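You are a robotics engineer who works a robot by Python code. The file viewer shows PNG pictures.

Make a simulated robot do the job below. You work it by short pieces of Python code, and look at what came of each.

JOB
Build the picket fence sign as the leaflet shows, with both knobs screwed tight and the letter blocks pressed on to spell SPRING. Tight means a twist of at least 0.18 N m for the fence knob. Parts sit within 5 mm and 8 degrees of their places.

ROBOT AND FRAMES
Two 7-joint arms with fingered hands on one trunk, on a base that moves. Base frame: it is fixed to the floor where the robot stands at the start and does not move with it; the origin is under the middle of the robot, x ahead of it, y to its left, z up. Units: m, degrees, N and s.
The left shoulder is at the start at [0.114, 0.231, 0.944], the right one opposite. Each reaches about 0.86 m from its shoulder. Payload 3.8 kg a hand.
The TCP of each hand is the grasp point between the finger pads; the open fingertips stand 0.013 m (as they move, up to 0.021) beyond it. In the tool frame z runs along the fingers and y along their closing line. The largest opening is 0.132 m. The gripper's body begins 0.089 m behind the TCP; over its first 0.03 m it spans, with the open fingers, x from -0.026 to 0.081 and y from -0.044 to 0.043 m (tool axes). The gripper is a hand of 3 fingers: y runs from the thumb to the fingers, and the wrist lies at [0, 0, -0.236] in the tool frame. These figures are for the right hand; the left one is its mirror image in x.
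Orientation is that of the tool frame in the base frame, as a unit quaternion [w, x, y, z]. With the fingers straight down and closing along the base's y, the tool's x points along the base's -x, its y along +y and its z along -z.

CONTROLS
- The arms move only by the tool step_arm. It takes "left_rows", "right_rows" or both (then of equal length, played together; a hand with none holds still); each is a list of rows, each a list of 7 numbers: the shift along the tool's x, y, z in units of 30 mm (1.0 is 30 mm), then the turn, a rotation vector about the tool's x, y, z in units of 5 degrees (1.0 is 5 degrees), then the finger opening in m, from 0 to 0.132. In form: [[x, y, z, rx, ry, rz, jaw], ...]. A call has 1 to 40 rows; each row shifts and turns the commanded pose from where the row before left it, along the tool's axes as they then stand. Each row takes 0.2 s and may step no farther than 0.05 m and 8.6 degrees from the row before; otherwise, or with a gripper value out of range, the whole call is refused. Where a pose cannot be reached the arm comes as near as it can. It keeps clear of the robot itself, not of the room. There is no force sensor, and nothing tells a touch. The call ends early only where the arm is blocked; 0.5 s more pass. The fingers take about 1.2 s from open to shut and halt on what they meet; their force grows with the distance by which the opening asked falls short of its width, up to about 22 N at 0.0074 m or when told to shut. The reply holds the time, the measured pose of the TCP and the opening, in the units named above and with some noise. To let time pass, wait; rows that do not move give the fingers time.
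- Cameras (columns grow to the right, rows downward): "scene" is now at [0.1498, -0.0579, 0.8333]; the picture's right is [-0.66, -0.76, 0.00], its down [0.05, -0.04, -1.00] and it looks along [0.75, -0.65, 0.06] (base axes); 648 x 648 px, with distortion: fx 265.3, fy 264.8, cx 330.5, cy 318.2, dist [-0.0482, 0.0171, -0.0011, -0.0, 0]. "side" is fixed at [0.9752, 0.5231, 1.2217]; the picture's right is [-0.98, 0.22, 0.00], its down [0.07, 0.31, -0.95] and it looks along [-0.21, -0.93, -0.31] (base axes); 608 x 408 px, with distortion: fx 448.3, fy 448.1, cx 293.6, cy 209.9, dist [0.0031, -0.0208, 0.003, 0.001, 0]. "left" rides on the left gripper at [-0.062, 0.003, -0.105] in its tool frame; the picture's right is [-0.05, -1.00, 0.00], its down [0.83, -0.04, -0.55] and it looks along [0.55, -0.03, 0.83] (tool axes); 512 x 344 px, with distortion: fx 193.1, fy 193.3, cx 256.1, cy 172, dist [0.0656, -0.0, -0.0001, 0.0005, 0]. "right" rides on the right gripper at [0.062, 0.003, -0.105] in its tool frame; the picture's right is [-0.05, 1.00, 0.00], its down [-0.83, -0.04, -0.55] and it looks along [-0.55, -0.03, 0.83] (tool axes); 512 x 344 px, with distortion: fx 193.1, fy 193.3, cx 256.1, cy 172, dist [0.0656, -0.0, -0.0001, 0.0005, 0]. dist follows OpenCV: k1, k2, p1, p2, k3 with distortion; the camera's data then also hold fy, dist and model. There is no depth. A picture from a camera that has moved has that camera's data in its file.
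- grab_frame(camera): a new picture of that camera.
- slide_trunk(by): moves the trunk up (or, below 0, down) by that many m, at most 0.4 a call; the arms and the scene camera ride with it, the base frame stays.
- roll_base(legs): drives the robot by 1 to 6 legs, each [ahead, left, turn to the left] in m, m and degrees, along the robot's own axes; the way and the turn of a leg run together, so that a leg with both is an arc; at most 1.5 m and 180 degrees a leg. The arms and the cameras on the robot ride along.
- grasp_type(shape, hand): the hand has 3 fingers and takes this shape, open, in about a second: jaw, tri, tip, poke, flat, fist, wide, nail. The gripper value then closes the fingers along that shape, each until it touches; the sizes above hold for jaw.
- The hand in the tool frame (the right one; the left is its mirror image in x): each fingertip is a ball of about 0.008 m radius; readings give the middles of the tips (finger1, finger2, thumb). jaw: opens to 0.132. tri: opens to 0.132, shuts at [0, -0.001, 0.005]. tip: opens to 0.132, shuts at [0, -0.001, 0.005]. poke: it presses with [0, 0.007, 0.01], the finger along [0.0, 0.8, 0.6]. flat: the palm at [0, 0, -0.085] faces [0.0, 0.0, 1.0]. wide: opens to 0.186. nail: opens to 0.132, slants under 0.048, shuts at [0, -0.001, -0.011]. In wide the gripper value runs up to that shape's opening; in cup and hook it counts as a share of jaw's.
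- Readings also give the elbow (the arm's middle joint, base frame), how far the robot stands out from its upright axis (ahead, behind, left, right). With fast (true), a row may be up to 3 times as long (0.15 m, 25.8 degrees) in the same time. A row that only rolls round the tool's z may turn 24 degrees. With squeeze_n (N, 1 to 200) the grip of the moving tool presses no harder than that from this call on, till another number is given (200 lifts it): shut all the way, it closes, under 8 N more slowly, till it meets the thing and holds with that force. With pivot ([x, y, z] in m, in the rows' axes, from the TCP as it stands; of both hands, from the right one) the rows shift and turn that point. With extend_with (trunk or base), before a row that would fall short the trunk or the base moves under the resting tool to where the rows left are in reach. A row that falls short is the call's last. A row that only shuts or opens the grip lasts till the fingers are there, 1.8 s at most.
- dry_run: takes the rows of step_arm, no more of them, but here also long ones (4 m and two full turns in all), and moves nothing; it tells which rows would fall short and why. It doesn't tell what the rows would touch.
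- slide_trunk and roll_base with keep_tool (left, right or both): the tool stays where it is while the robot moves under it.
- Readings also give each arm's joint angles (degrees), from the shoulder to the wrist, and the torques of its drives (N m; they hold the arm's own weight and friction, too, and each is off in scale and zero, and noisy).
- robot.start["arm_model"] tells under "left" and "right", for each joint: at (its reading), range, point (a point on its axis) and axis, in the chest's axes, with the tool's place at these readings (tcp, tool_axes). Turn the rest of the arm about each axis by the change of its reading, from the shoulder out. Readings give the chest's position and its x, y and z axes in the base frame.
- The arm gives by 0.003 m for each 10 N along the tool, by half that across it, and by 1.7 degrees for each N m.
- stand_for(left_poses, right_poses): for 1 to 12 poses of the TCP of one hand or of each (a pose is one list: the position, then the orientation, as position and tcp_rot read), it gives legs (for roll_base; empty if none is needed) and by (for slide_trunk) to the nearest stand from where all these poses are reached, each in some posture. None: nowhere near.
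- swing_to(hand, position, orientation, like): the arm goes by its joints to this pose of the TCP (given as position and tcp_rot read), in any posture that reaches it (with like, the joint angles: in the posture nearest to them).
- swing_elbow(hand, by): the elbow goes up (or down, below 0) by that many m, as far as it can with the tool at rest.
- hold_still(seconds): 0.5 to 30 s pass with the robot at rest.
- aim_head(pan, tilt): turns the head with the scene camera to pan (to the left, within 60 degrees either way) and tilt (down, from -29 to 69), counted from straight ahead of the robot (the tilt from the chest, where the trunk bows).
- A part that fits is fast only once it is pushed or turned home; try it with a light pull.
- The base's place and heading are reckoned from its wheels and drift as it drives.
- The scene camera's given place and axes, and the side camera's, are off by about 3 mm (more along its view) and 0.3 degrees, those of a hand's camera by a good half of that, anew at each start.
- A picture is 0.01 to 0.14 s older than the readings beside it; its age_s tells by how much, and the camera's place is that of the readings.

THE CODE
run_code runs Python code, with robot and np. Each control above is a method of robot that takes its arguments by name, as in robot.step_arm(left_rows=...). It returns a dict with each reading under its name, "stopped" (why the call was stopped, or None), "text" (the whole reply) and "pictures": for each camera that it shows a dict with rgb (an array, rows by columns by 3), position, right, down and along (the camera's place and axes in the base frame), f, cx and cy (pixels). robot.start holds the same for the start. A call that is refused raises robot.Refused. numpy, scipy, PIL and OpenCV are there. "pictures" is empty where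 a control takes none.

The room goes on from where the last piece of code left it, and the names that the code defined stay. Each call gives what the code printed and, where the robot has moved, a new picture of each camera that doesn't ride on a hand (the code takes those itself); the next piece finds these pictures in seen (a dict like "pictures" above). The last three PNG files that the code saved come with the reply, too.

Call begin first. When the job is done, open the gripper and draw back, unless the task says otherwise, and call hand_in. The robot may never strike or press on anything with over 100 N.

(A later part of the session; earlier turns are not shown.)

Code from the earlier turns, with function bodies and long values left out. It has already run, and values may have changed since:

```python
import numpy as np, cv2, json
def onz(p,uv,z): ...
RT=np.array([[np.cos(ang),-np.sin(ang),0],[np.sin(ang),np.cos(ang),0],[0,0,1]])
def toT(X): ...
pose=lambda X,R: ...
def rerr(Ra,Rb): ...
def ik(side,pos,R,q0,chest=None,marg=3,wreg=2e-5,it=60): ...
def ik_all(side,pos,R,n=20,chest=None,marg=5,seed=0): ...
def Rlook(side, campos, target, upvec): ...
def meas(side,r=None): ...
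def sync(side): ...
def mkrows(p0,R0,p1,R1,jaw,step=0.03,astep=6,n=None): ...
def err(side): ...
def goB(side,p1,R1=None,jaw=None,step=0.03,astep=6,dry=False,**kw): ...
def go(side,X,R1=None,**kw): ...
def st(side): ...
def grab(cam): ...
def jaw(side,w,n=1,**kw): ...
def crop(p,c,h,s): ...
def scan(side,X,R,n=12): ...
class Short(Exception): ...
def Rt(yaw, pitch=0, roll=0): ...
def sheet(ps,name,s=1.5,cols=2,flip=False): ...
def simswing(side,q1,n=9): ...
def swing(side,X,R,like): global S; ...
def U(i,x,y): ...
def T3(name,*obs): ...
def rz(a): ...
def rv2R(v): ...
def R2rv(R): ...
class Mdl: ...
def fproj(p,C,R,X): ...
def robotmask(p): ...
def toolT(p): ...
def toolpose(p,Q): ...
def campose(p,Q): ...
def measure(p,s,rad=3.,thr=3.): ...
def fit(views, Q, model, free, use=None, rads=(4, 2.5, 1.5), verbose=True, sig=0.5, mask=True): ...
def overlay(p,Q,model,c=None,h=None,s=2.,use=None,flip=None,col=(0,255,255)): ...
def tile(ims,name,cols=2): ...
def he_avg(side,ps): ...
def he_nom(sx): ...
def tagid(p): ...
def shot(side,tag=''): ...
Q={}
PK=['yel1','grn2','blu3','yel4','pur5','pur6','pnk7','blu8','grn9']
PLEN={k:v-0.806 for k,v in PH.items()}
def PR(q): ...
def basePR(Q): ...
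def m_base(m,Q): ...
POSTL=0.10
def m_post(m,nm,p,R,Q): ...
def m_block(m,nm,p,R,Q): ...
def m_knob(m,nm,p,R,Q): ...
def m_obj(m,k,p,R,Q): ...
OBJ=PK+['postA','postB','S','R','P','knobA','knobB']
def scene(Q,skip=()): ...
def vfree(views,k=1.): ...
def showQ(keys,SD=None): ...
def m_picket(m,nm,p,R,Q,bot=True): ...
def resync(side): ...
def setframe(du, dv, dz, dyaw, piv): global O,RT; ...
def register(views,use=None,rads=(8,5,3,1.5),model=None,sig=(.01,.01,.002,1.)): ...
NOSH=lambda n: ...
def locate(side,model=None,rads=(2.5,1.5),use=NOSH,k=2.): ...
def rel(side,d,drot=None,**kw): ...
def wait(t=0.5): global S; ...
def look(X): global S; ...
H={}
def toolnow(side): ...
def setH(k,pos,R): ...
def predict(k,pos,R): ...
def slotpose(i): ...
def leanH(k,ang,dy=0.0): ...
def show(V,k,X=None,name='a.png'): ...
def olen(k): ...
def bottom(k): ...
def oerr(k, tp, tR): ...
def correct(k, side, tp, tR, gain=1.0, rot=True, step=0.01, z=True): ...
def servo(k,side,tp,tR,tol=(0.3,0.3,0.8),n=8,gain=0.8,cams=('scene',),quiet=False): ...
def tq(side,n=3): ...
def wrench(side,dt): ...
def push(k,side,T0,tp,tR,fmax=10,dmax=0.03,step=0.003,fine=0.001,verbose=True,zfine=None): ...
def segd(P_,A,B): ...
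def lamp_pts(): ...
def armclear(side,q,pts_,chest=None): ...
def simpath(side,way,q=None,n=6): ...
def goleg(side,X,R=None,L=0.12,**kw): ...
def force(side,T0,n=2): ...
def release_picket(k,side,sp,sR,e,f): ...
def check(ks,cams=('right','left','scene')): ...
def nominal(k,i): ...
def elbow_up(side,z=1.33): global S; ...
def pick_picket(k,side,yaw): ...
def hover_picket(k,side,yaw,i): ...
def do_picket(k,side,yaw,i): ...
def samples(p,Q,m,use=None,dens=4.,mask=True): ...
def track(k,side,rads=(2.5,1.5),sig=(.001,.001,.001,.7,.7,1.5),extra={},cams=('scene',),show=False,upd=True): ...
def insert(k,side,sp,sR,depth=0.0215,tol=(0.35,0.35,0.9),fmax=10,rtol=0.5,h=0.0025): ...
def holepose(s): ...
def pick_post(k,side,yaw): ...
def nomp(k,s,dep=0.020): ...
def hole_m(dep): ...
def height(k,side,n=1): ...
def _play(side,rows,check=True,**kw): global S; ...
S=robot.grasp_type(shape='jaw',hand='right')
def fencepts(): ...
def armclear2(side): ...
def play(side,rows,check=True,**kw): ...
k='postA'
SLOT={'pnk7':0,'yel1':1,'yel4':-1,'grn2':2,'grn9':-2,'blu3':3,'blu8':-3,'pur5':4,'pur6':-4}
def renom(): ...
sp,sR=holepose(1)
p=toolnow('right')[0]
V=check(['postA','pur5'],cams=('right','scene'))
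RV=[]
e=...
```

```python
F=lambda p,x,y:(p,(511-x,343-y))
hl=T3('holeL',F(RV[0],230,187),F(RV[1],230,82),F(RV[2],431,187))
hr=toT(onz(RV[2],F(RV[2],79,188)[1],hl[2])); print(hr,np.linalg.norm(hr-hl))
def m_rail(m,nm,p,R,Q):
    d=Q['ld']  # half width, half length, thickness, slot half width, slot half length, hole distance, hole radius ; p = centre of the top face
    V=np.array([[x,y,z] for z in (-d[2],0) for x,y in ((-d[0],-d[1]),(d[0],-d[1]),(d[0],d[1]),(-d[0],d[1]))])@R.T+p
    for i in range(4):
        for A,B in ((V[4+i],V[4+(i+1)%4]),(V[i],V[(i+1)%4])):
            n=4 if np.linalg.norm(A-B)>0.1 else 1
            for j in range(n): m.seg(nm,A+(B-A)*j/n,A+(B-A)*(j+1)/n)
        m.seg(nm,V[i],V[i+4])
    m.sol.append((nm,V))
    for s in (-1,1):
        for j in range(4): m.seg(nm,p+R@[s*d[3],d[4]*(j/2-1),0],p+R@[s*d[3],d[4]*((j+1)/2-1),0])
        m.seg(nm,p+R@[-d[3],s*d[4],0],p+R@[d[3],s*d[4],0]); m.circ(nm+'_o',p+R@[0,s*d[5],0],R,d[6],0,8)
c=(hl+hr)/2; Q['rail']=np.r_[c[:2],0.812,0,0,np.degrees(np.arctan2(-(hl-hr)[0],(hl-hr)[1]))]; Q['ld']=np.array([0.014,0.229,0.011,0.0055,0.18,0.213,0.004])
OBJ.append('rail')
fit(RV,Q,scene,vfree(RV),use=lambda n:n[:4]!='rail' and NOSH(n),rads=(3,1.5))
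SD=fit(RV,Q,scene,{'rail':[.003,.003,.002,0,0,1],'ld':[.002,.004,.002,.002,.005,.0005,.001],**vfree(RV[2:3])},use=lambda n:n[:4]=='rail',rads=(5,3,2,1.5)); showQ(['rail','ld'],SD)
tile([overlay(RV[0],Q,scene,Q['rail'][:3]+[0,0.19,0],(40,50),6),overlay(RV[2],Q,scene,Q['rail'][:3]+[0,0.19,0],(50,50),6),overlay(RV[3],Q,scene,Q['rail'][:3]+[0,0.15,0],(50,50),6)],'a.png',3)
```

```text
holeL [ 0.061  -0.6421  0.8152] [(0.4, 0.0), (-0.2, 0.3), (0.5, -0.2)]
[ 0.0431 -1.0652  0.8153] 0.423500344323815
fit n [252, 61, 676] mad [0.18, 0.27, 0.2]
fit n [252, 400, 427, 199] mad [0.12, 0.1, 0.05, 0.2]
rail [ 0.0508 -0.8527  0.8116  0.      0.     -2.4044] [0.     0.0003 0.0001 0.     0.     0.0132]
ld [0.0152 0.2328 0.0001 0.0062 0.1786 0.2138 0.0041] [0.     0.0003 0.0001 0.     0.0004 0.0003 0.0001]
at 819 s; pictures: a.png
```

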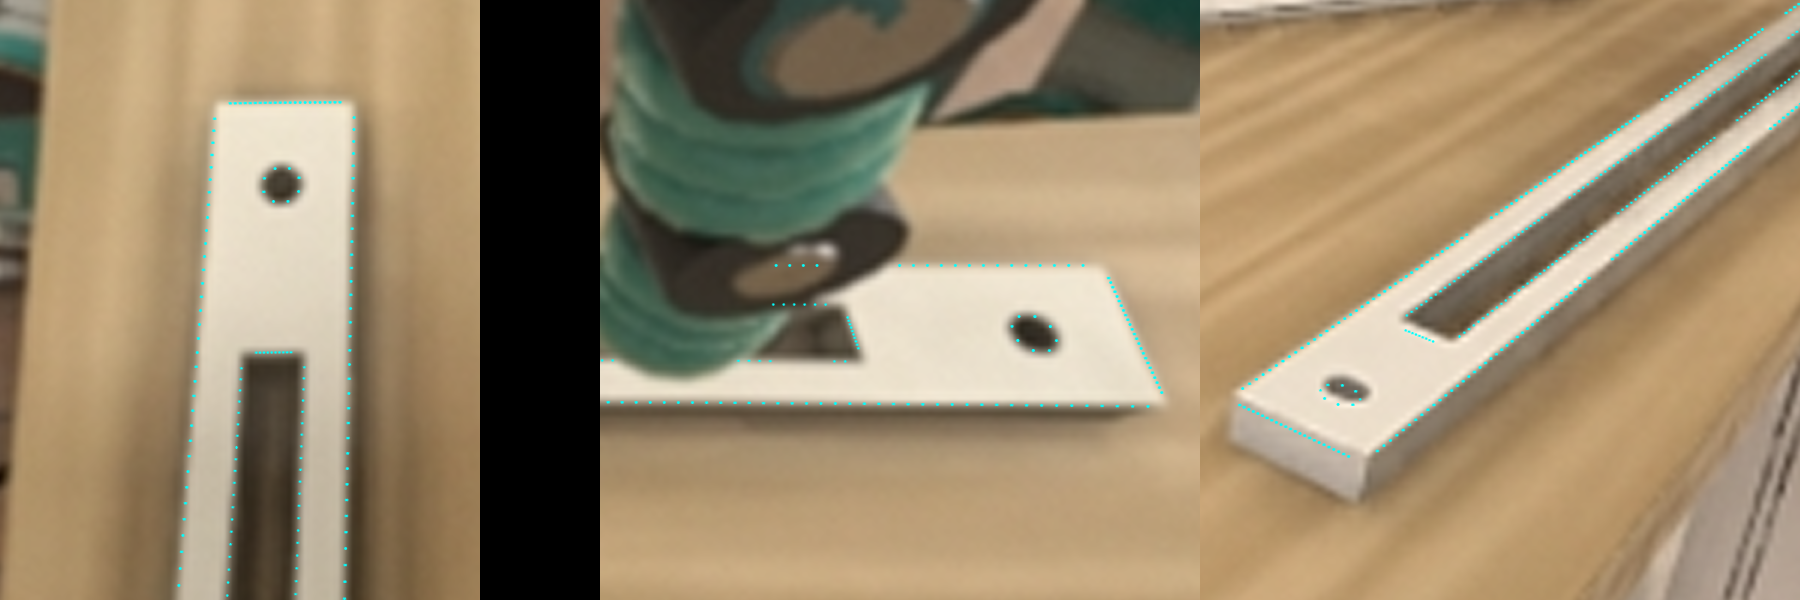

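```python
def m_rail(m,nm,p,R,Q):
    d=Q['ld']
    V=np.array([[x,y,z] for z in (-d[2],0) for x,y in ((-d[0],-d[1]),(d[0],-d[1]),(d[0],d[1]),(-d[0],d[1]))])@R.T+p
    for i in range(4):
        for A,B,t in ((V[4+i],V[4+(i+1)%4],''),(V[i],V[(i+1)%4],'_sh')):
            n=4 if np.linalg.norm(A-B)>0.1 else 1
            for j in range(n): m.seg(nm+t,A+(B-A)*j/n,A+(B-A)*(j+1)/n)
        m.seg(nm+'_sh',V[i],V[i+4])
    m.sol.append((nm,V))
    for s in (-1,1):
        for j in range(4): m.seg(nm,p+R@[s*d[3],d[4]*(j/2-1),0],p+R@[s*d[3],d[4]*((j+1)/2-1),0])
        m.seg(nm,p+R@[-d[3],s*d[4],0],p+R@[d[3],s*d[4],0]); m.circ(nm+'_o',p+R@[0,s*d[5],0],R,d[6],0,8)
Q['rail'][2]=0.813; Q['ld']=np.array([0.015,0.232,0.012,0.0062,0.178,0.213,0.0042])
SD=fit(RV,Q,scene,{'rail':[.003,.003,.001,0,0,1],'ld':[.001,.003,0,.001,.003,0,.001],**vfree(RV)},use=lambda n:NOSH(n),rads=(3,2,1.5)); showQ(['rail','ld'],SD)
tile([overlay(RV[0],Q,scene,Q['rail'][:3]+[0,0.19,0],(40,50),5),overlay(RV[2],Q,scene,Q['rail'][:3]+[0,-0.19,0],(50,50),5),overlay(RV[3],Q,scene,Q['rail'][:3]+[0,0.19,0],(50,50),5)],'a.png',3)
```

```text
fit n [413, 328, 275, 809] mad [0.11, 0.08, 0.05, 0.18]
rail [ 0.0504 -0.8526  0.8129  0.      0.     -2.5096] [0.0002 0.0002 0.0002 0.     0.     0.0326]
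ld [0.0151 0.232  0.012  0.0062 0.1779 0.213  0.0041] [0.     0.0002 0.     0.     0.0003 0.     0.0001]
at 819 s; pictures: a.png
```

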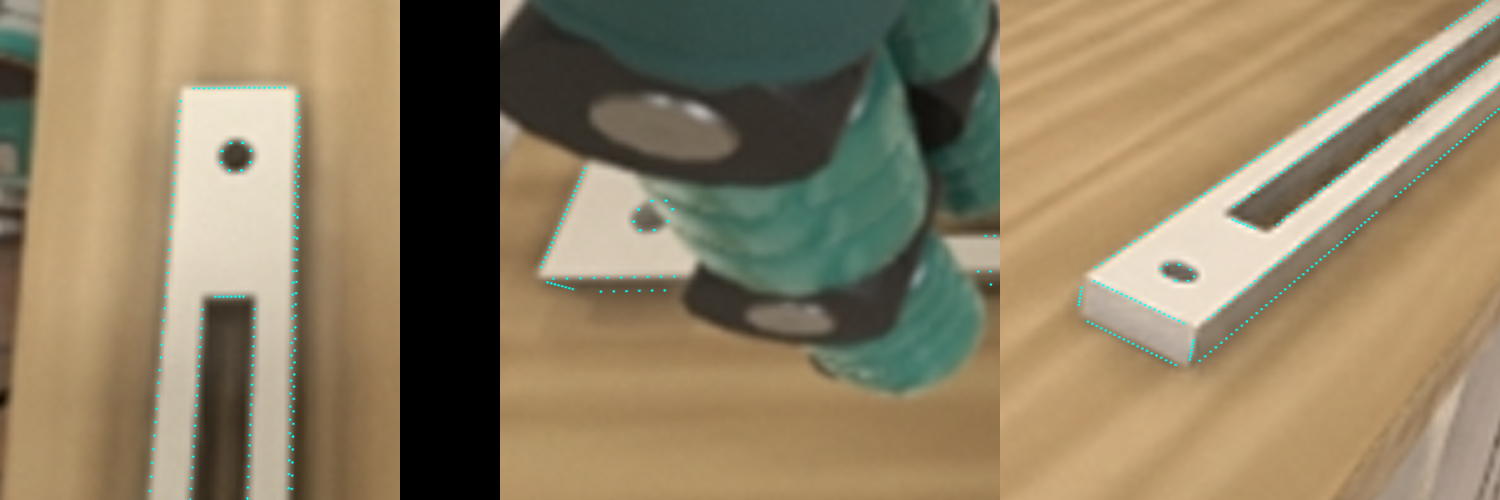

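```python
k='rail'; G=Q[k][:3]+[0,-0.0005,0]; Rg=Rt(90+Q[k][5])
go('right',[0.07,-0.853,0.93],Rt(135),jaw=0.046); go('right',[G[0],G[1],0.90],Rg); st('right')
go('right',[G[0],G[1],0.825],step=0.015); wait(); st('right')
for i in range(4):
    pos,R,p=locate('right',k=1.5); e=(pos-G)*1000; print(' grasp err',e.round(1),R2rv(R@(RT.T@Rg).T).round(2))
    if (np.abs(e[:2])<[0.7,1.2]).all() or i==3: break
    rel('right',-e*[1,1,0]/1000*0.8); wait()
T0=tq('right')
for i in range(10):
    rel('right',[0,0,-0.002 if i<3 else -0.001],step=0.001); f=force('right',T0); print(toT(meas('right')[0]),f[0].round(1))
    if -f[0][2]>1.5: break
pos,R,p=locate('right'); print(pos,S['right_fingertips']); ps=shot('scene')
tile([overlay(p,Q,scene,(256,160),(110,110),3),overlay(ps,Q,scene,G+[0,0,0.03],(50,55),6)],'a.png')
```

```text
right T [ 0.0497 -0.8532  0.9025] err mm [-0.7 -0.2  2.5] deg [ 0.25 -0.04 -0.24] w 0.0461 q [122.5, 136.5, -115.5, 114.0, -85.0, 79.9, 3.7] elb [-0.25 -0.83  1.19]
right T [ 0.05   -0.8526  0.8256] err mm [-0.4  0.5  0.6] deg [ 0.23  0.12 -0.08] w 0.0461 q [112.3, 129.5, -123.9, 112.9, -85.7, 60.6, 4.8] elb [-0.21 -0.84  1.21]
 grasp err [-2.   1.3 12.8] [ 0.13  0.06 -0.02]
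 grasp err [-0.5 -0.1 12.9] [ 0.13  0.06 -0.02]
[ 0.0514 -0.8525  0.8242] [-0.7  0.2  0.4]
[ 0.0503 -0.854   0.8228] [ 0.4  0.  -0.3]
[ 0.0517 -0.8526  0.8219] [ 0.2  0.2 -0.1]
[ 0.0516 -0.8545  0.8195] [ 0.3  0.1 -0.3]
[ 0.0515 -0.8545  0.8188] [ 0.4 -0.1 -0.3]
[ 0.0506 -0.8528  0.8176] [-0.6 -0.1  0.3]
[ 0.0496 -0.8527  0.8162] [ 0.7  0.1 -0.8]
[ 0.0517 -0.8539  0.8159] [-1.4  0.9  0.7]
[ 0.0505 -0.8541  0.8152] [ 0.7 -0.2 -1.1]
[ 0.0506 -0.854   0.8149] [ 0.1  0.3 -3.1]
[ 0.0504 -0.8542  0.8147] [[0.0117, 0.0313, 0.0047], [-0.012, 0.0311, 0.0048], [0.0005, -0.0321, 0.0041]]
at 838 s; pictures: scene, side, a.png
```

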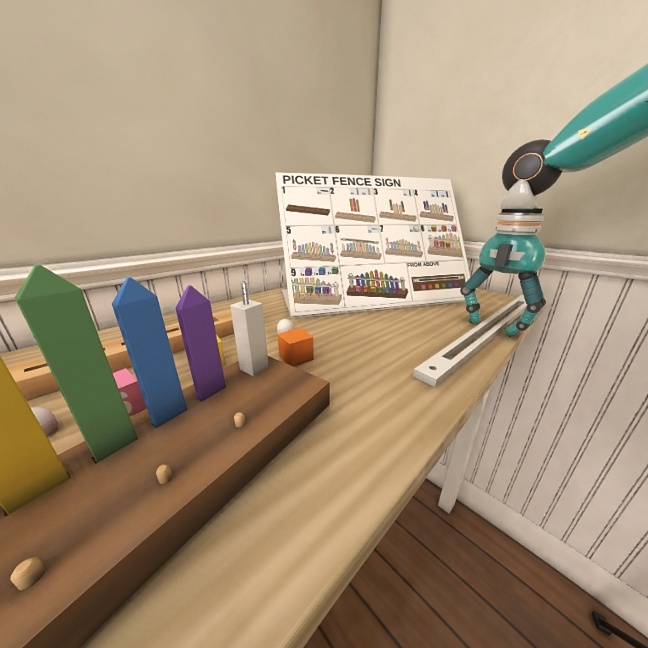

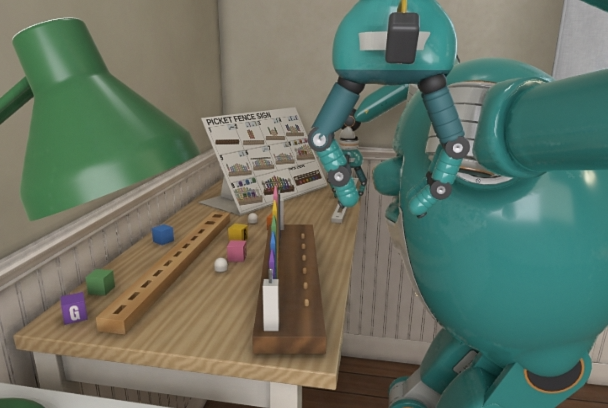

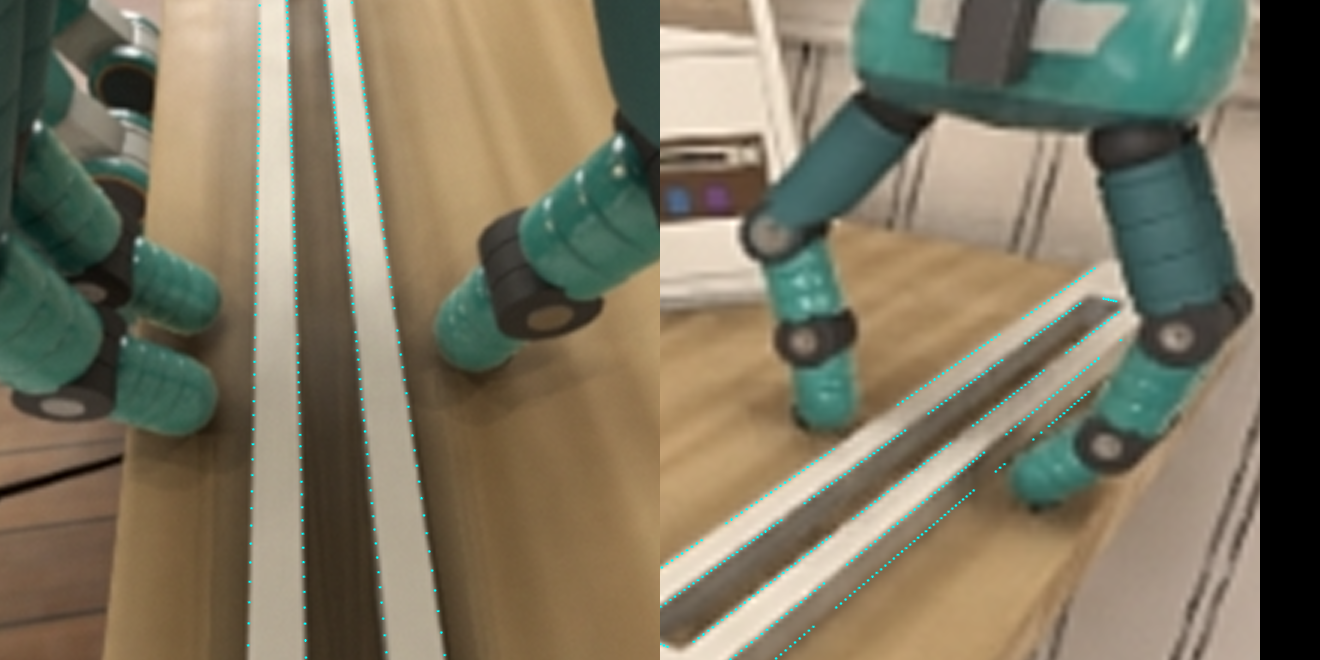

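```python
rel('right',[0,0,0.0007]); jaw('right',0.03); jaw('right',0.0); print(S['right_gripper_width'],S['right_fingertips'])
pos,R,p=locate('right',use=lambda n:n[:4]!='rail' and NOSH(n),k=1); setH(k,pos,R)
rel('right',[0,0,0.02],step=0.004); wait(); st('right'); print(S['right_gripper_width'],S['right_fingertips'])
def trackr(side,rads=(3,1.5),sig=(.001,.001,.001,.5,.5,.5),cams=('scene',),heads=None,show=True):
    k='rail'; V=[shot(side)]
    for c in cams:
        if c=='scene' and heads:
            for X in heads: look(X); V.append(shot('scene'))
        else: V.append(shot(c))
    predict(k,*toolpose(V[0],Q))
    fit(V,Q,scene,vfree(V,1.5),use=lambda n:n[:4]!=k and NOSH(n),rads=(3,1.5),verbose=False)
    predict(k,*toolpose(V[0],Q))
    SD=fit(V,Q,scene,{k:list(sig)},use=lambda n:n in('rail','rail_o'),rads=rads,verbose=show)
    setH(k,*toolpose(V[0],Q)); return V,SD
V,SD=trackr('right',rads=(8,5,3,1.5),sig=(.002,.002,.002,1.5,3,2)); showQ([k],SD); print(H[k][0]*1000)
tile([overlay(V[0],Q,scene,(256,172),(110,170),2),overlay(V[1],Q,scene,G+[0,0.07,0.03],(85,75),4.5)],'a.png')
```

```text
0.0279 [[0.0125, 0.0205, 0.0054], [-0.0113, 0.0207, 0.0053], [0.0001, -0.0193, 0.0032]]
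right T [ 0.0509 -0.854   0.8348] err mm [-1.1  0.1  2.1] deg [ 0.23  0.12 -0.08] w 0.0278 q [111.4, 129.8, -121.4, 112.7, -84.6, 62.1, 4.2] elb [-0.21 -0.83  1.21]
0.0278 [[0.0125, 0.0205, 0.0054], [-0.0113, 0.0207, 0.0053], [0.0001, -0.0193, 0.0032]]
fit n [261, 99] mad [0.2, 0.12]
rail [ 0.0501 -0.8531  0.8327  0.3714 -2.1274 -2.2245] [0.     0.0003 0.0001 0.0494 0.5597 0.0192]
[-0.6338  0.9236  1.7514]
at 842 s; pictures: scene, side, a.png
```

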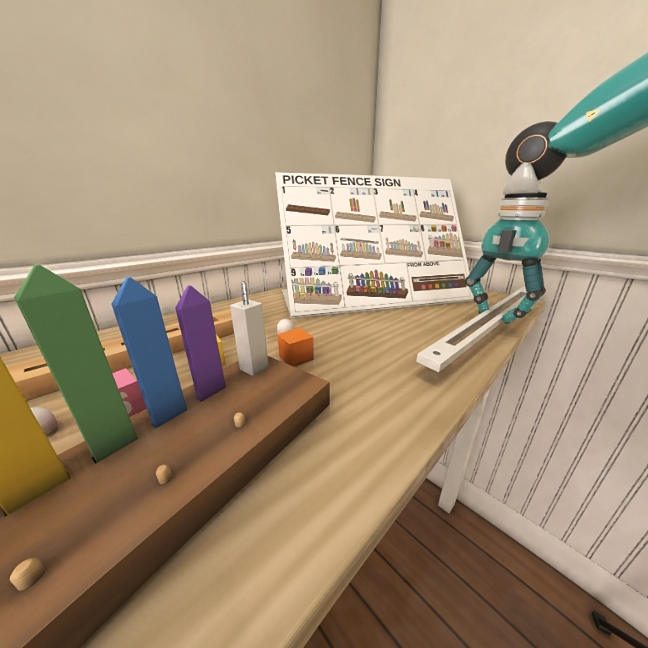

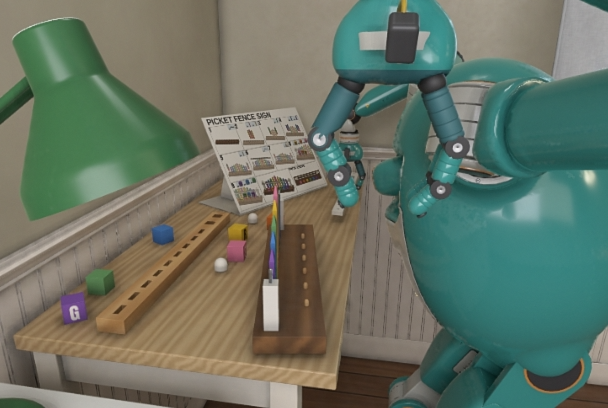

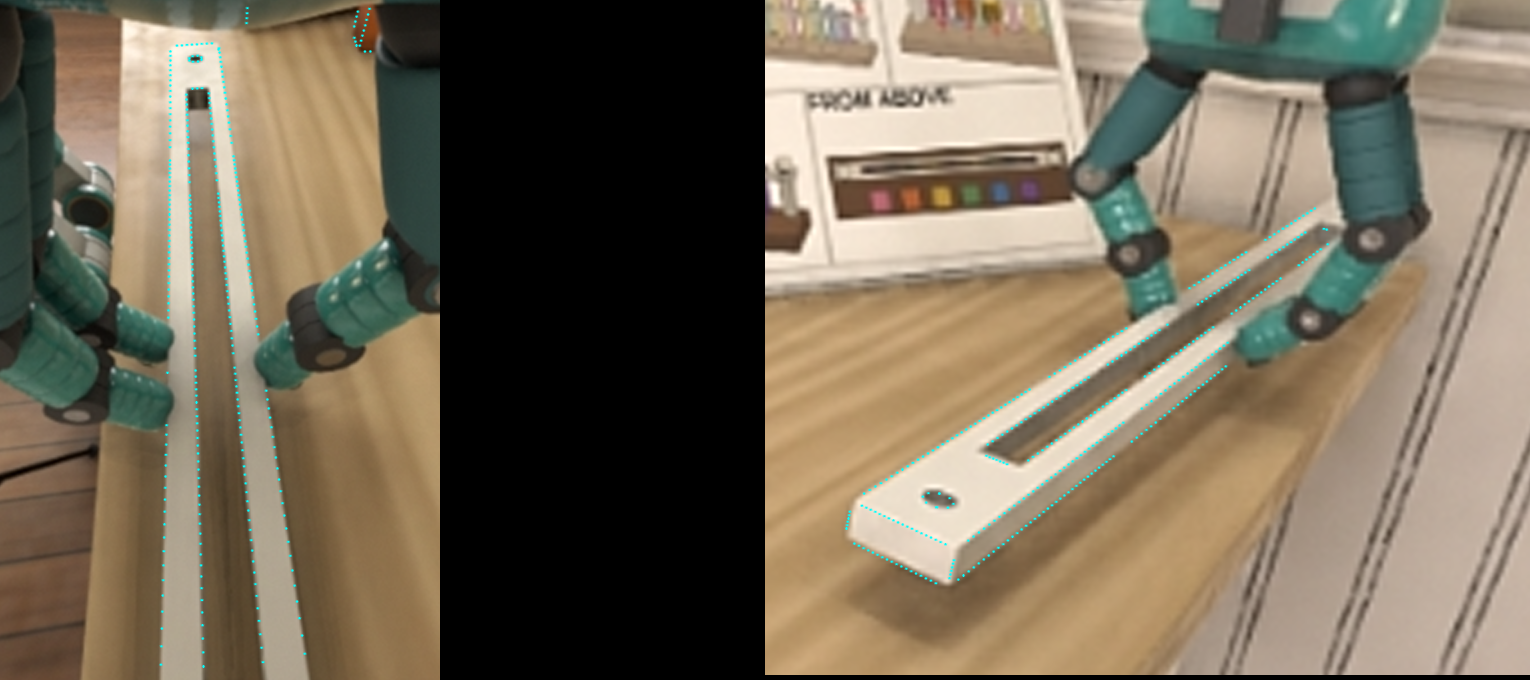

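```python
p=toolnow('right')[0]; goleg('right',[0.06,p[1],1.035],step=0.015); st('right')
bp,bR=basePR(Q)
goleg('right',[0.14,-0.66,1.035],Rt(92),step=0.015,astep=2); st('right')
goleg('right',[bp[0],bp[1],1.035],Rt(100.9),step=0.015,astep=2); wait(); st('right')
Q['cdum']=0
def olen(k): 
    if k in PK: return PLEN[k[:3]]+Q['pl'][0]
    if k[:4]=='post': return POSTL+Q.get('ql',[0])[0]
    if k[:4]=='knob': return Q['kd'][1]
    if k=='rail': return Q['ld'][2]
    return Q['cd'][1]
LH=[bp+bR@[0,0.17,0.12],bp+bR@[0,-0.17,0.12]]
V,SD=trackr('right',rads=(5,3,1.5),sig=(.002,.002,.002,1,2,1),cams=('scene','left'),heads=LH); print(oerr(k,bp,bR),SD[k],H[k][0]*1000)
tile([overlay(V[0],Q,scene,s=1.5),overlay(V[3],Q,scene,s=1.5)],'a.png')
tile([overlay(V[1],Q,scene,(324,300),(324,200),1.2),overlay(V[2],Q,scene,(324,300),(324,200),1.2)],'b.png')
```

```text
right T [ 0.0592 -0.8544  1.0351] err mm [-0.8 -0.2  0.1] deg [ 0.23  0.12 -0.08] w 0.0274 q [116.7, 134.0, -88.4, 107.7, -74.1, 99.8, 2.7] elb [-0.23 -0.83  1.22]
right T [ 0.1398 -0.6602  1.0377] err mm [-0.2 -0.2  2.7] deg [ 0.09  0.35 -0.05] w 0.0274 q [116.5, 110.5, -79.8, 123.2, -67.4, 94.9, 38.0] elb [-0.1  -0.83  1.24]
right T [ 0.1448 -0.2571  1.0375] err mm [-0.5  0.3  2.5] deg [-0.1   0.05  0.13] w 0.0277 q [132.9, 41.5, -80.5, 106.9, -64.3, 85.1, 82.8] elb [ 0.14 -0.56  1.28]
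fit n [261, 67, 62, 36] mad [0.14, 0.15, 0.24, 0.17]
(array([ -0.8395,   0.5321, 192.1378]), array([-0.068 , -2.1332,  0.3303])) [0.0001 0.0004 0.0001 0.0545 0.5588 0.0193] [-0.5598  0.2442  0.7859]
at 861 s; pictures: scene, side, a.png, b.png
```

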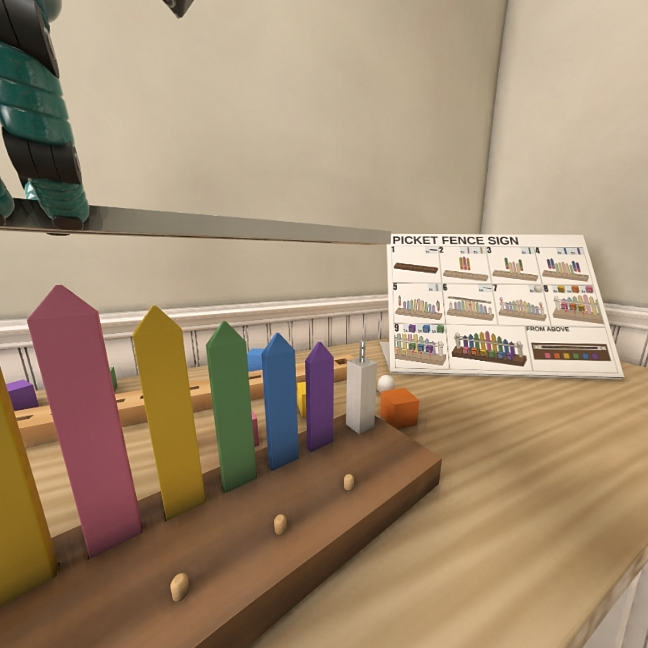

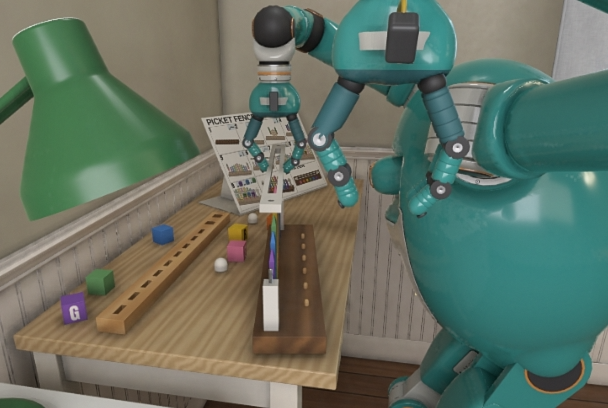

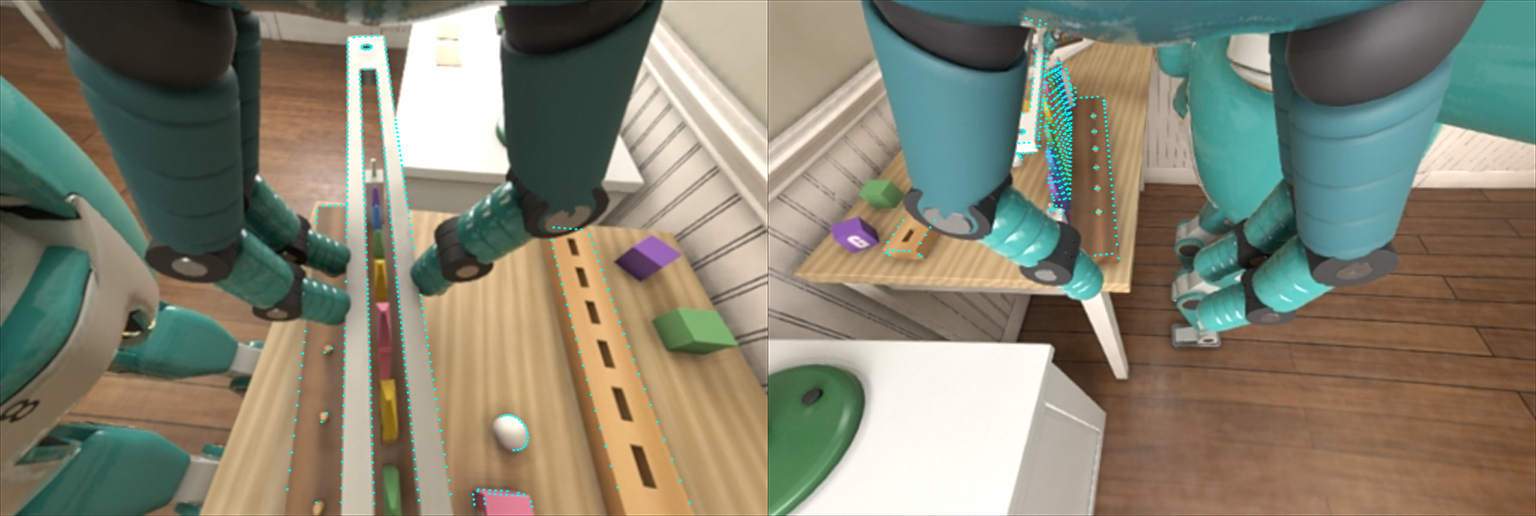

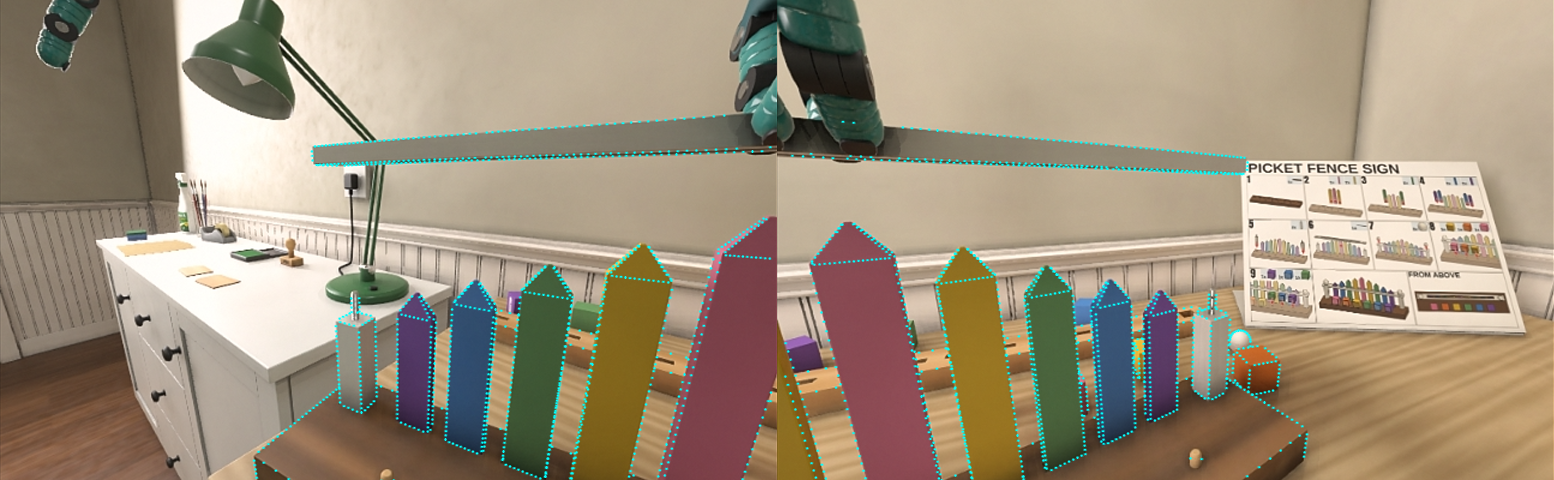

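```python
try: goleg('left',[0.03,0.07,1.07],Rt(100),jaw=0.11); st('left')
except Short as e: print(e)
def railerr(): 
    e=oerr('rail',bp,bR); p,R=PR(Q['rail']); out=[]
    for s in (1,-1):
        kk='postA' if s==1 else 'postB'; pp,pR=PR(Q[kk]); stud=pp+pR[:,2]*0.024
        out.append((bR.T@(p+R@[0,s*0.213,-0.012]-stud)*1000).round(1))
    return e[0].round(1),e[1].round(2),out
correct(k,'right',bp+[0,0,0.174],bR,step=0.006); wait()
V,SD=trackr('right',cams=('scene','left'),heads=LH); print(railerr())
T0=tq('right')
for h in (0.150,0.125):
    e=oerr(k,bp,bR)
    if np.abs(e[0][:2]).max()>2.5: raise Short('off')
    correct(k,'right',bp+[0,0,e[0][2]/1000],bR,rot=False); rel('right',[0,0,h-e[0][2]/1000],step=0.003); wait()
    f=force('right',T0); V,SD=trackr('right',cams=('scene','left'),heads=LH); print(railerr(),f[0].round(1),f[1].round(2))
hl,hr=holepose(1)[0]+[0,0,0.1],holepose(-1)[0]+[0,0,0.1]
def showr(V): tile([overlay(V[3],Q,scene,hl,(40,50),5),overlay(V[1],Q,scene,hl,(50,50),5),overlay(V[2],Q,scene,hr,(50,50),5)],'a.png',3)
showr(V)
```

```text
left T [0.0302 0.0697 1.0695] err mm [ 0.2 -0.3 -0.5] deg [0.11 0.2  0.14] w 0.1089 q [107.9, 124.3, -58.0, 137.2, -53.8, 99.1, 52.6] elb [-0.2   0.25  1.24]
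fit n [262, 68, 119, 86] mad [0.17, 0.38, 0.25, 0.23]
(array([  0.9,   0.7, 174.2]), array([ 0.31, -0.17, -0.12]), [array([ 1.3,  0.9, 75.8]), array([ 0.4,  0.6, 73.5])])
fit n [255, 271, 248, 96] mad [0.19, 0.37, 0.35, 0.13]
(array([ -1.3,  -0.4, 149.1]), array([0.29, 2.34, 0.13]), [array([-1.8, -0.3, 50.7]), array([-0.8, -0.6, 48.5])]) [-0.8 -0.8  0.2] [ 0.18 -0.21 -0.  ]
fit n [255, 243, 218, 98] mad [0.23, 0.12, 0.13, 0.14]
(array([  0.5,   0.1, 125.4]), array([0.36, 2.45, 0.11]), [array([ 0.1,  0.2, 27.2]), array([ 0.9, -0.1, 24.5])]) [-1.6 -1.5  0.4] [ 0.36 -0.38 -0.01]
at 883 s; pictures: scene, side, a.png
```

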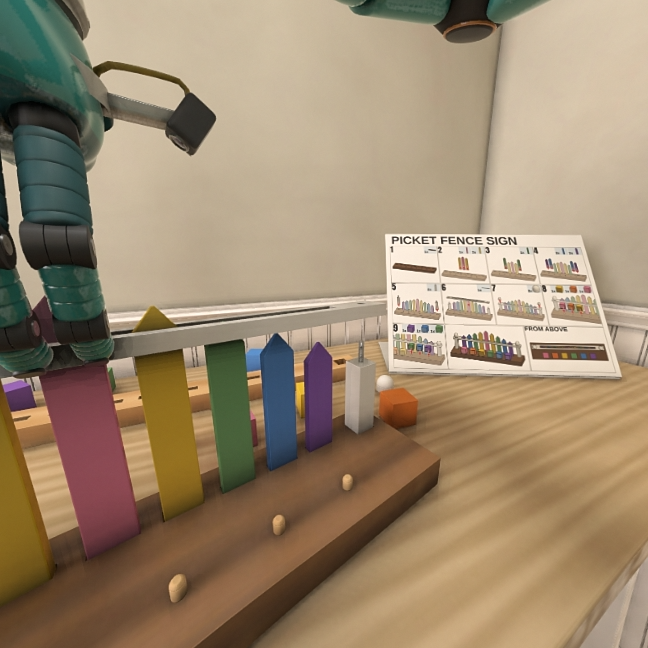

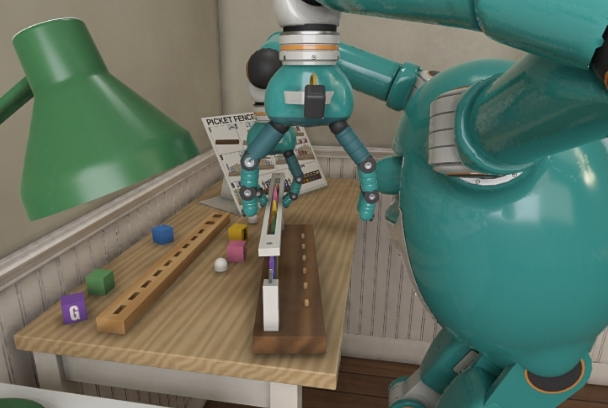

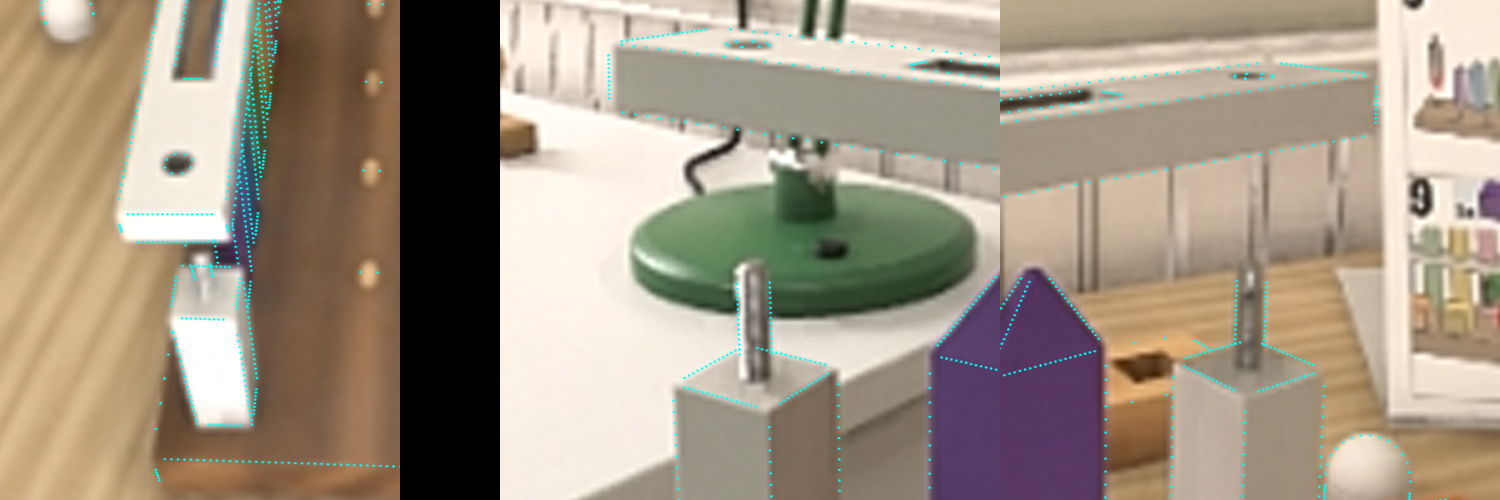

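```python
correct(k,'right',bp+[0,0,0.120],bR,step=0.002); wait()
V,SD=trackr('right',cams=('scene','left'),heads=LH); print(railerr())
correct(k,'right',bp+[0,0,0.120],bR,rot=False); rel('right',[0,0,-0.0165],step=0.002); wait()
for i in range(5):
    V,SD=trackr('right',cams=('scene','left'),heads=LH,show=False); r_=railerr(); print(r_)
    if max(np.abs(r_[2][0][:2]).max(),np.abs(r_[2][1][:2]).max())<0.75 or i==4: break
    correct(k,'right',bp+[0,0,0.103],bR,rot=abs(r_[1][2])>0.15 or abs(r_[1][0])>0.35,gain=0.8); wait()
showr(V)
```

```text
fit n [260, 207, 163, 97] mad [0.26, 0.61, 0.62, 0.43]
(array([  0.4,   1.7, 119.8]), array([-0.  ,  0.57,  0.13]), [array([-0.1,  1.8, 20.3]), array([ 0.8,  1.5, 20.3])])
(array([ -0.9,   1.1, 104.6]), array([-0.44,  2.3 ,  0.29]), [array([-2.1,  1.2,  3.5]), array([0.2, 0.9, 6.7])])
(array([  0.3,  -0.4, 102.2]), array([-0.5 , -3.01, -0.49]), [array([ 2.2, -0.3,  0.9]), array([-1.5, -0.5,  4.5])])
(array([  1. ,  -1.7, 103.2]), array([ 0.43, -0.45, -0.11]), [array([ 1.5, -1.6,  5.2]), array([ 0.6, -1.9,  2. ])])
(array([ -0.8,  -1.3, 102.9]), array([-0.4 ,  0.12,  0.31]), [array([-2. , -1.2,  1.9]), array([ 0.3, -1.4,  4.9])])
(array([  0.3,  -0.1, 102.7]), array([ 0.76,  0.52, -0.43]), [array([1.9, 0. , 6. ]), array([-1.3, -0.2,  0.4])])
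at 914 s; pictures: scene, side, a.png
```

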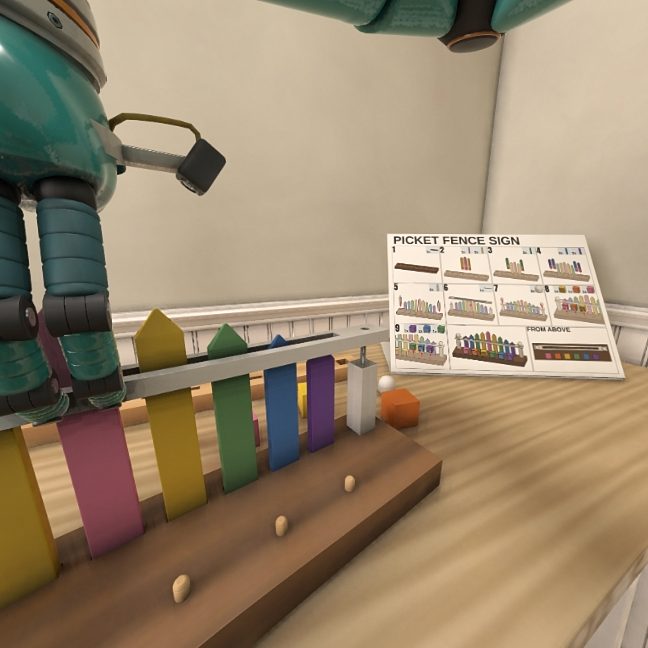

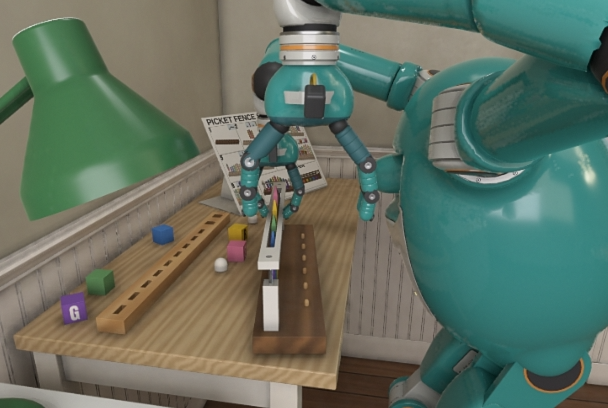

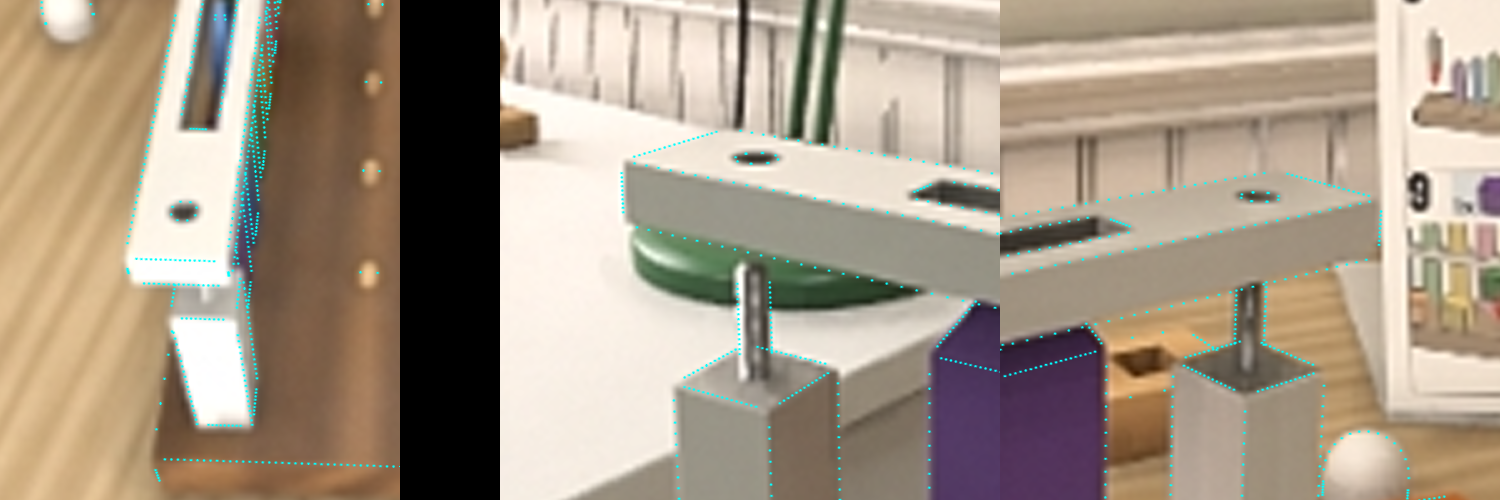

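```python
LASTDIR=np.array([1.,0,-1])
def nudge(r_,h):
    global LASTDIR
    want=-r_[1].copy(); want[1]=0; cmd=np.zeros(3)
    for a,th in ((0,0.35),(2,0.17)):
        if abs(want[a])>th:
            s=np.sign(want[a]); cmd[a]=s*max(0.04,abs(want[a])-(0.42 if s!=LASTDIR[a] else 0.0))*0.8; LASTDIR[a]=s
    d=(np.array([0,0,h*1000])-r_[0])/1000*0.7
    rel('right',bR@d,drot=bR@cmd); wait(); return cmd
for i in range(6):
    c=nudge(r_,0.104)
    V,SD=trackr('right',cams=('scene','left'),heads=LH,show=False); r_=railerr(); print(c.round(2),r_)
    if max(np.abs(r_[2][0][:2]).max(),np.abs(r_[2][1][:2]).max())<0.8 and abs(r_[1][0])<0.5: break
showr(V)
```

```text
[-0.27  0.    0.03] (array([  0.3,  -0.2, 103.6]), array([ 0.95,  0.54, -0.24]), [array([ 1.2, -0.1,  7.6]), array([-0.6, -0.3,  0.5])])
[-0.76  0.    0.19] (array([ -0.5,  -0.3, 104.1]), array([-0.15,  0.73, -0.3 ]), [array([ 0.7, -0.1,  4. ]), array([-1.6, -0.4,  5.2])])
[0.   0.   0.24] (array([ -0.3,   0.3, 103.9]), array([-0.27,  0.8 ,  0.19]), [array([-1. ,  0.4,  3.4]), array([0.5, 0.1, 5.4])])
[ 0.    0.   -0.03] (array([  0.6,  -0.2, 103.7]), array([-0.21,  0.74,  0.36]), [array([-0.7, -0. ,  3.4]), array([ 2. , -0.3,  4.9])])
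[ 0.    0.   -0.29] (array([  0.8,   0.6, 104.3]), array([-0.94,  0.05, -0.04]), [array([0.9, 0.7, 1.3]), array([0.7, 0.5, 8.3])])
[0.42 0.   0.  ] (array([ -1.1,  -0.1, 104.4]), array([-0.19, -0.01,  0.09]), [array([-1.5,  0.1,  4.2]), array([-0.8, -0.2,  5.5])])
at 941 s; pictures: scene, side, a.png
```

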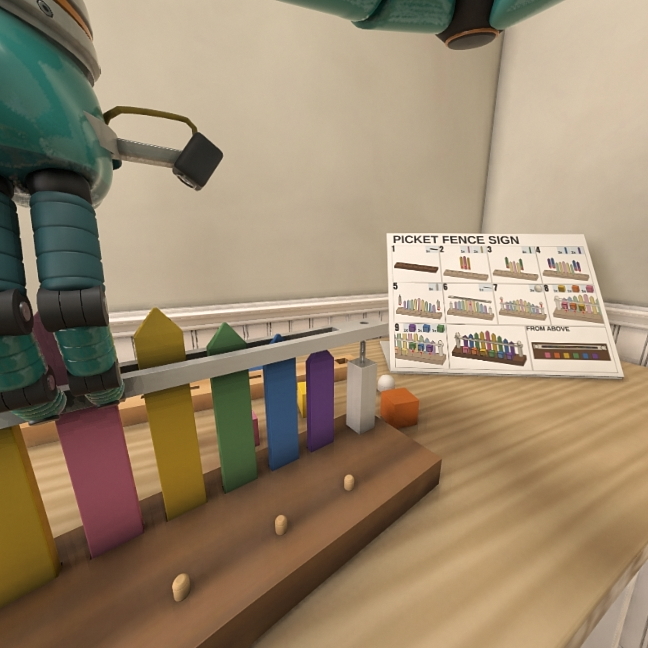

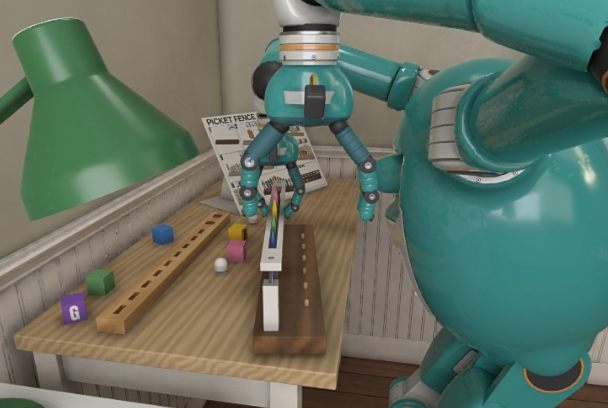

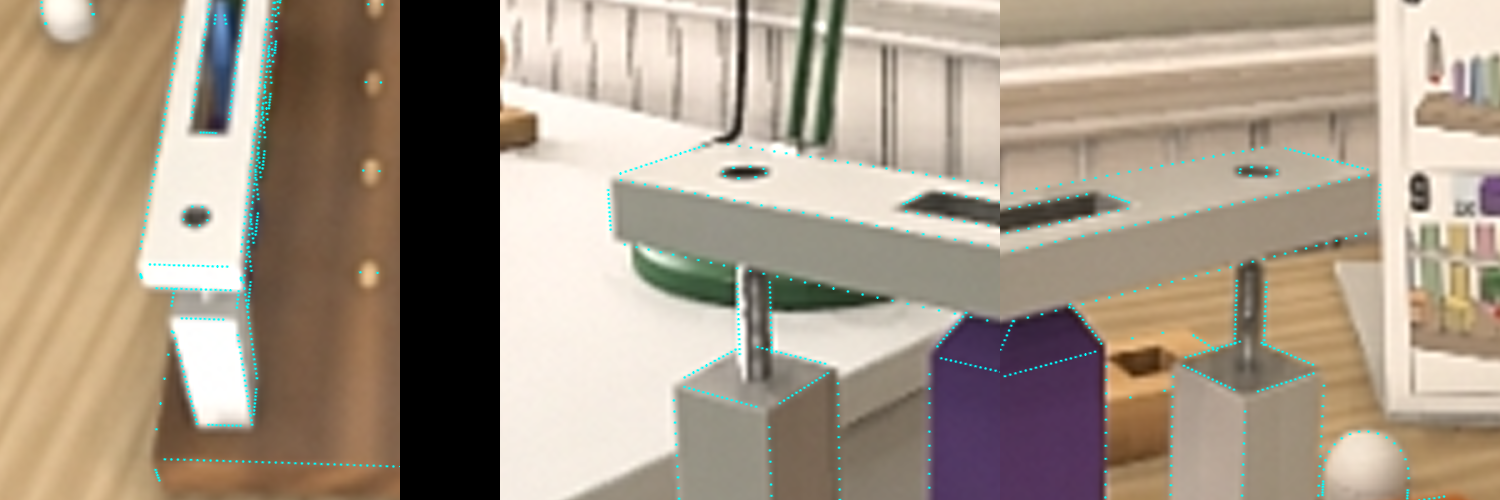

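```python
rel('right',bR@[0.001,0,-0.0025]); wait()
V,SD=trackr('right',cams=('scene','left'),heads=LH,show=False); r_=railerr(); print(r_)
for i in range(3):
    if max(np.abs(r_[2][0][:2]).max(),np.abs(r_[2][1][:2]).max())<1.0: break
    rel('right',bR@np.r_[-r_[0][:2]/1000*0.7,0]); wait(); V,SD=trackr('right',cams=('scene','left'),heads=LH,show=False); r_=railerr(); print(r_)
T0=tq('right')
for i in range(2):
    rel('right',[0,0,-0.0035],step=0.001); wait(); f=force('right',T0)
    V,SD=trackr('right',cams=('scene','left'),heads=LH,show=False); r_=railerr(); print(r_,f[0].round(1),f[1].round(2))
    if -f[0][2]>2 or abs(r_[1][0])>1: break
showr(V)
```

```text
(array([  0.4,  -0.2, 102.2]), array([-0.15, -0.01,  0.14]), [array([-0.1, -0.1,  2.1]), array([ 0.9, -0.3,  3.2])])
(array([-0.2,  0.5, 98.1]), array([ 0.28,  0.2 , -0.06]), [array([-0. ,  0.7, -0.3]), array([-0.5,  0.4, -2.4])]) [-0.2 -0.1  0.1] [ 0.02 -0.05  0.01]
(array([ 0.8,  0.4, 94. ]), array([-0.01,  0.02,  0.2 ]), [array([ 0. ,  0.5, -5.5]), array([ 1.5,  0.3, -5.4])]) [-0.3 -0.6  0.3] [ 0.13 -0.07  0.  ]
at 957 s; pictures: scene, side, a.png
```

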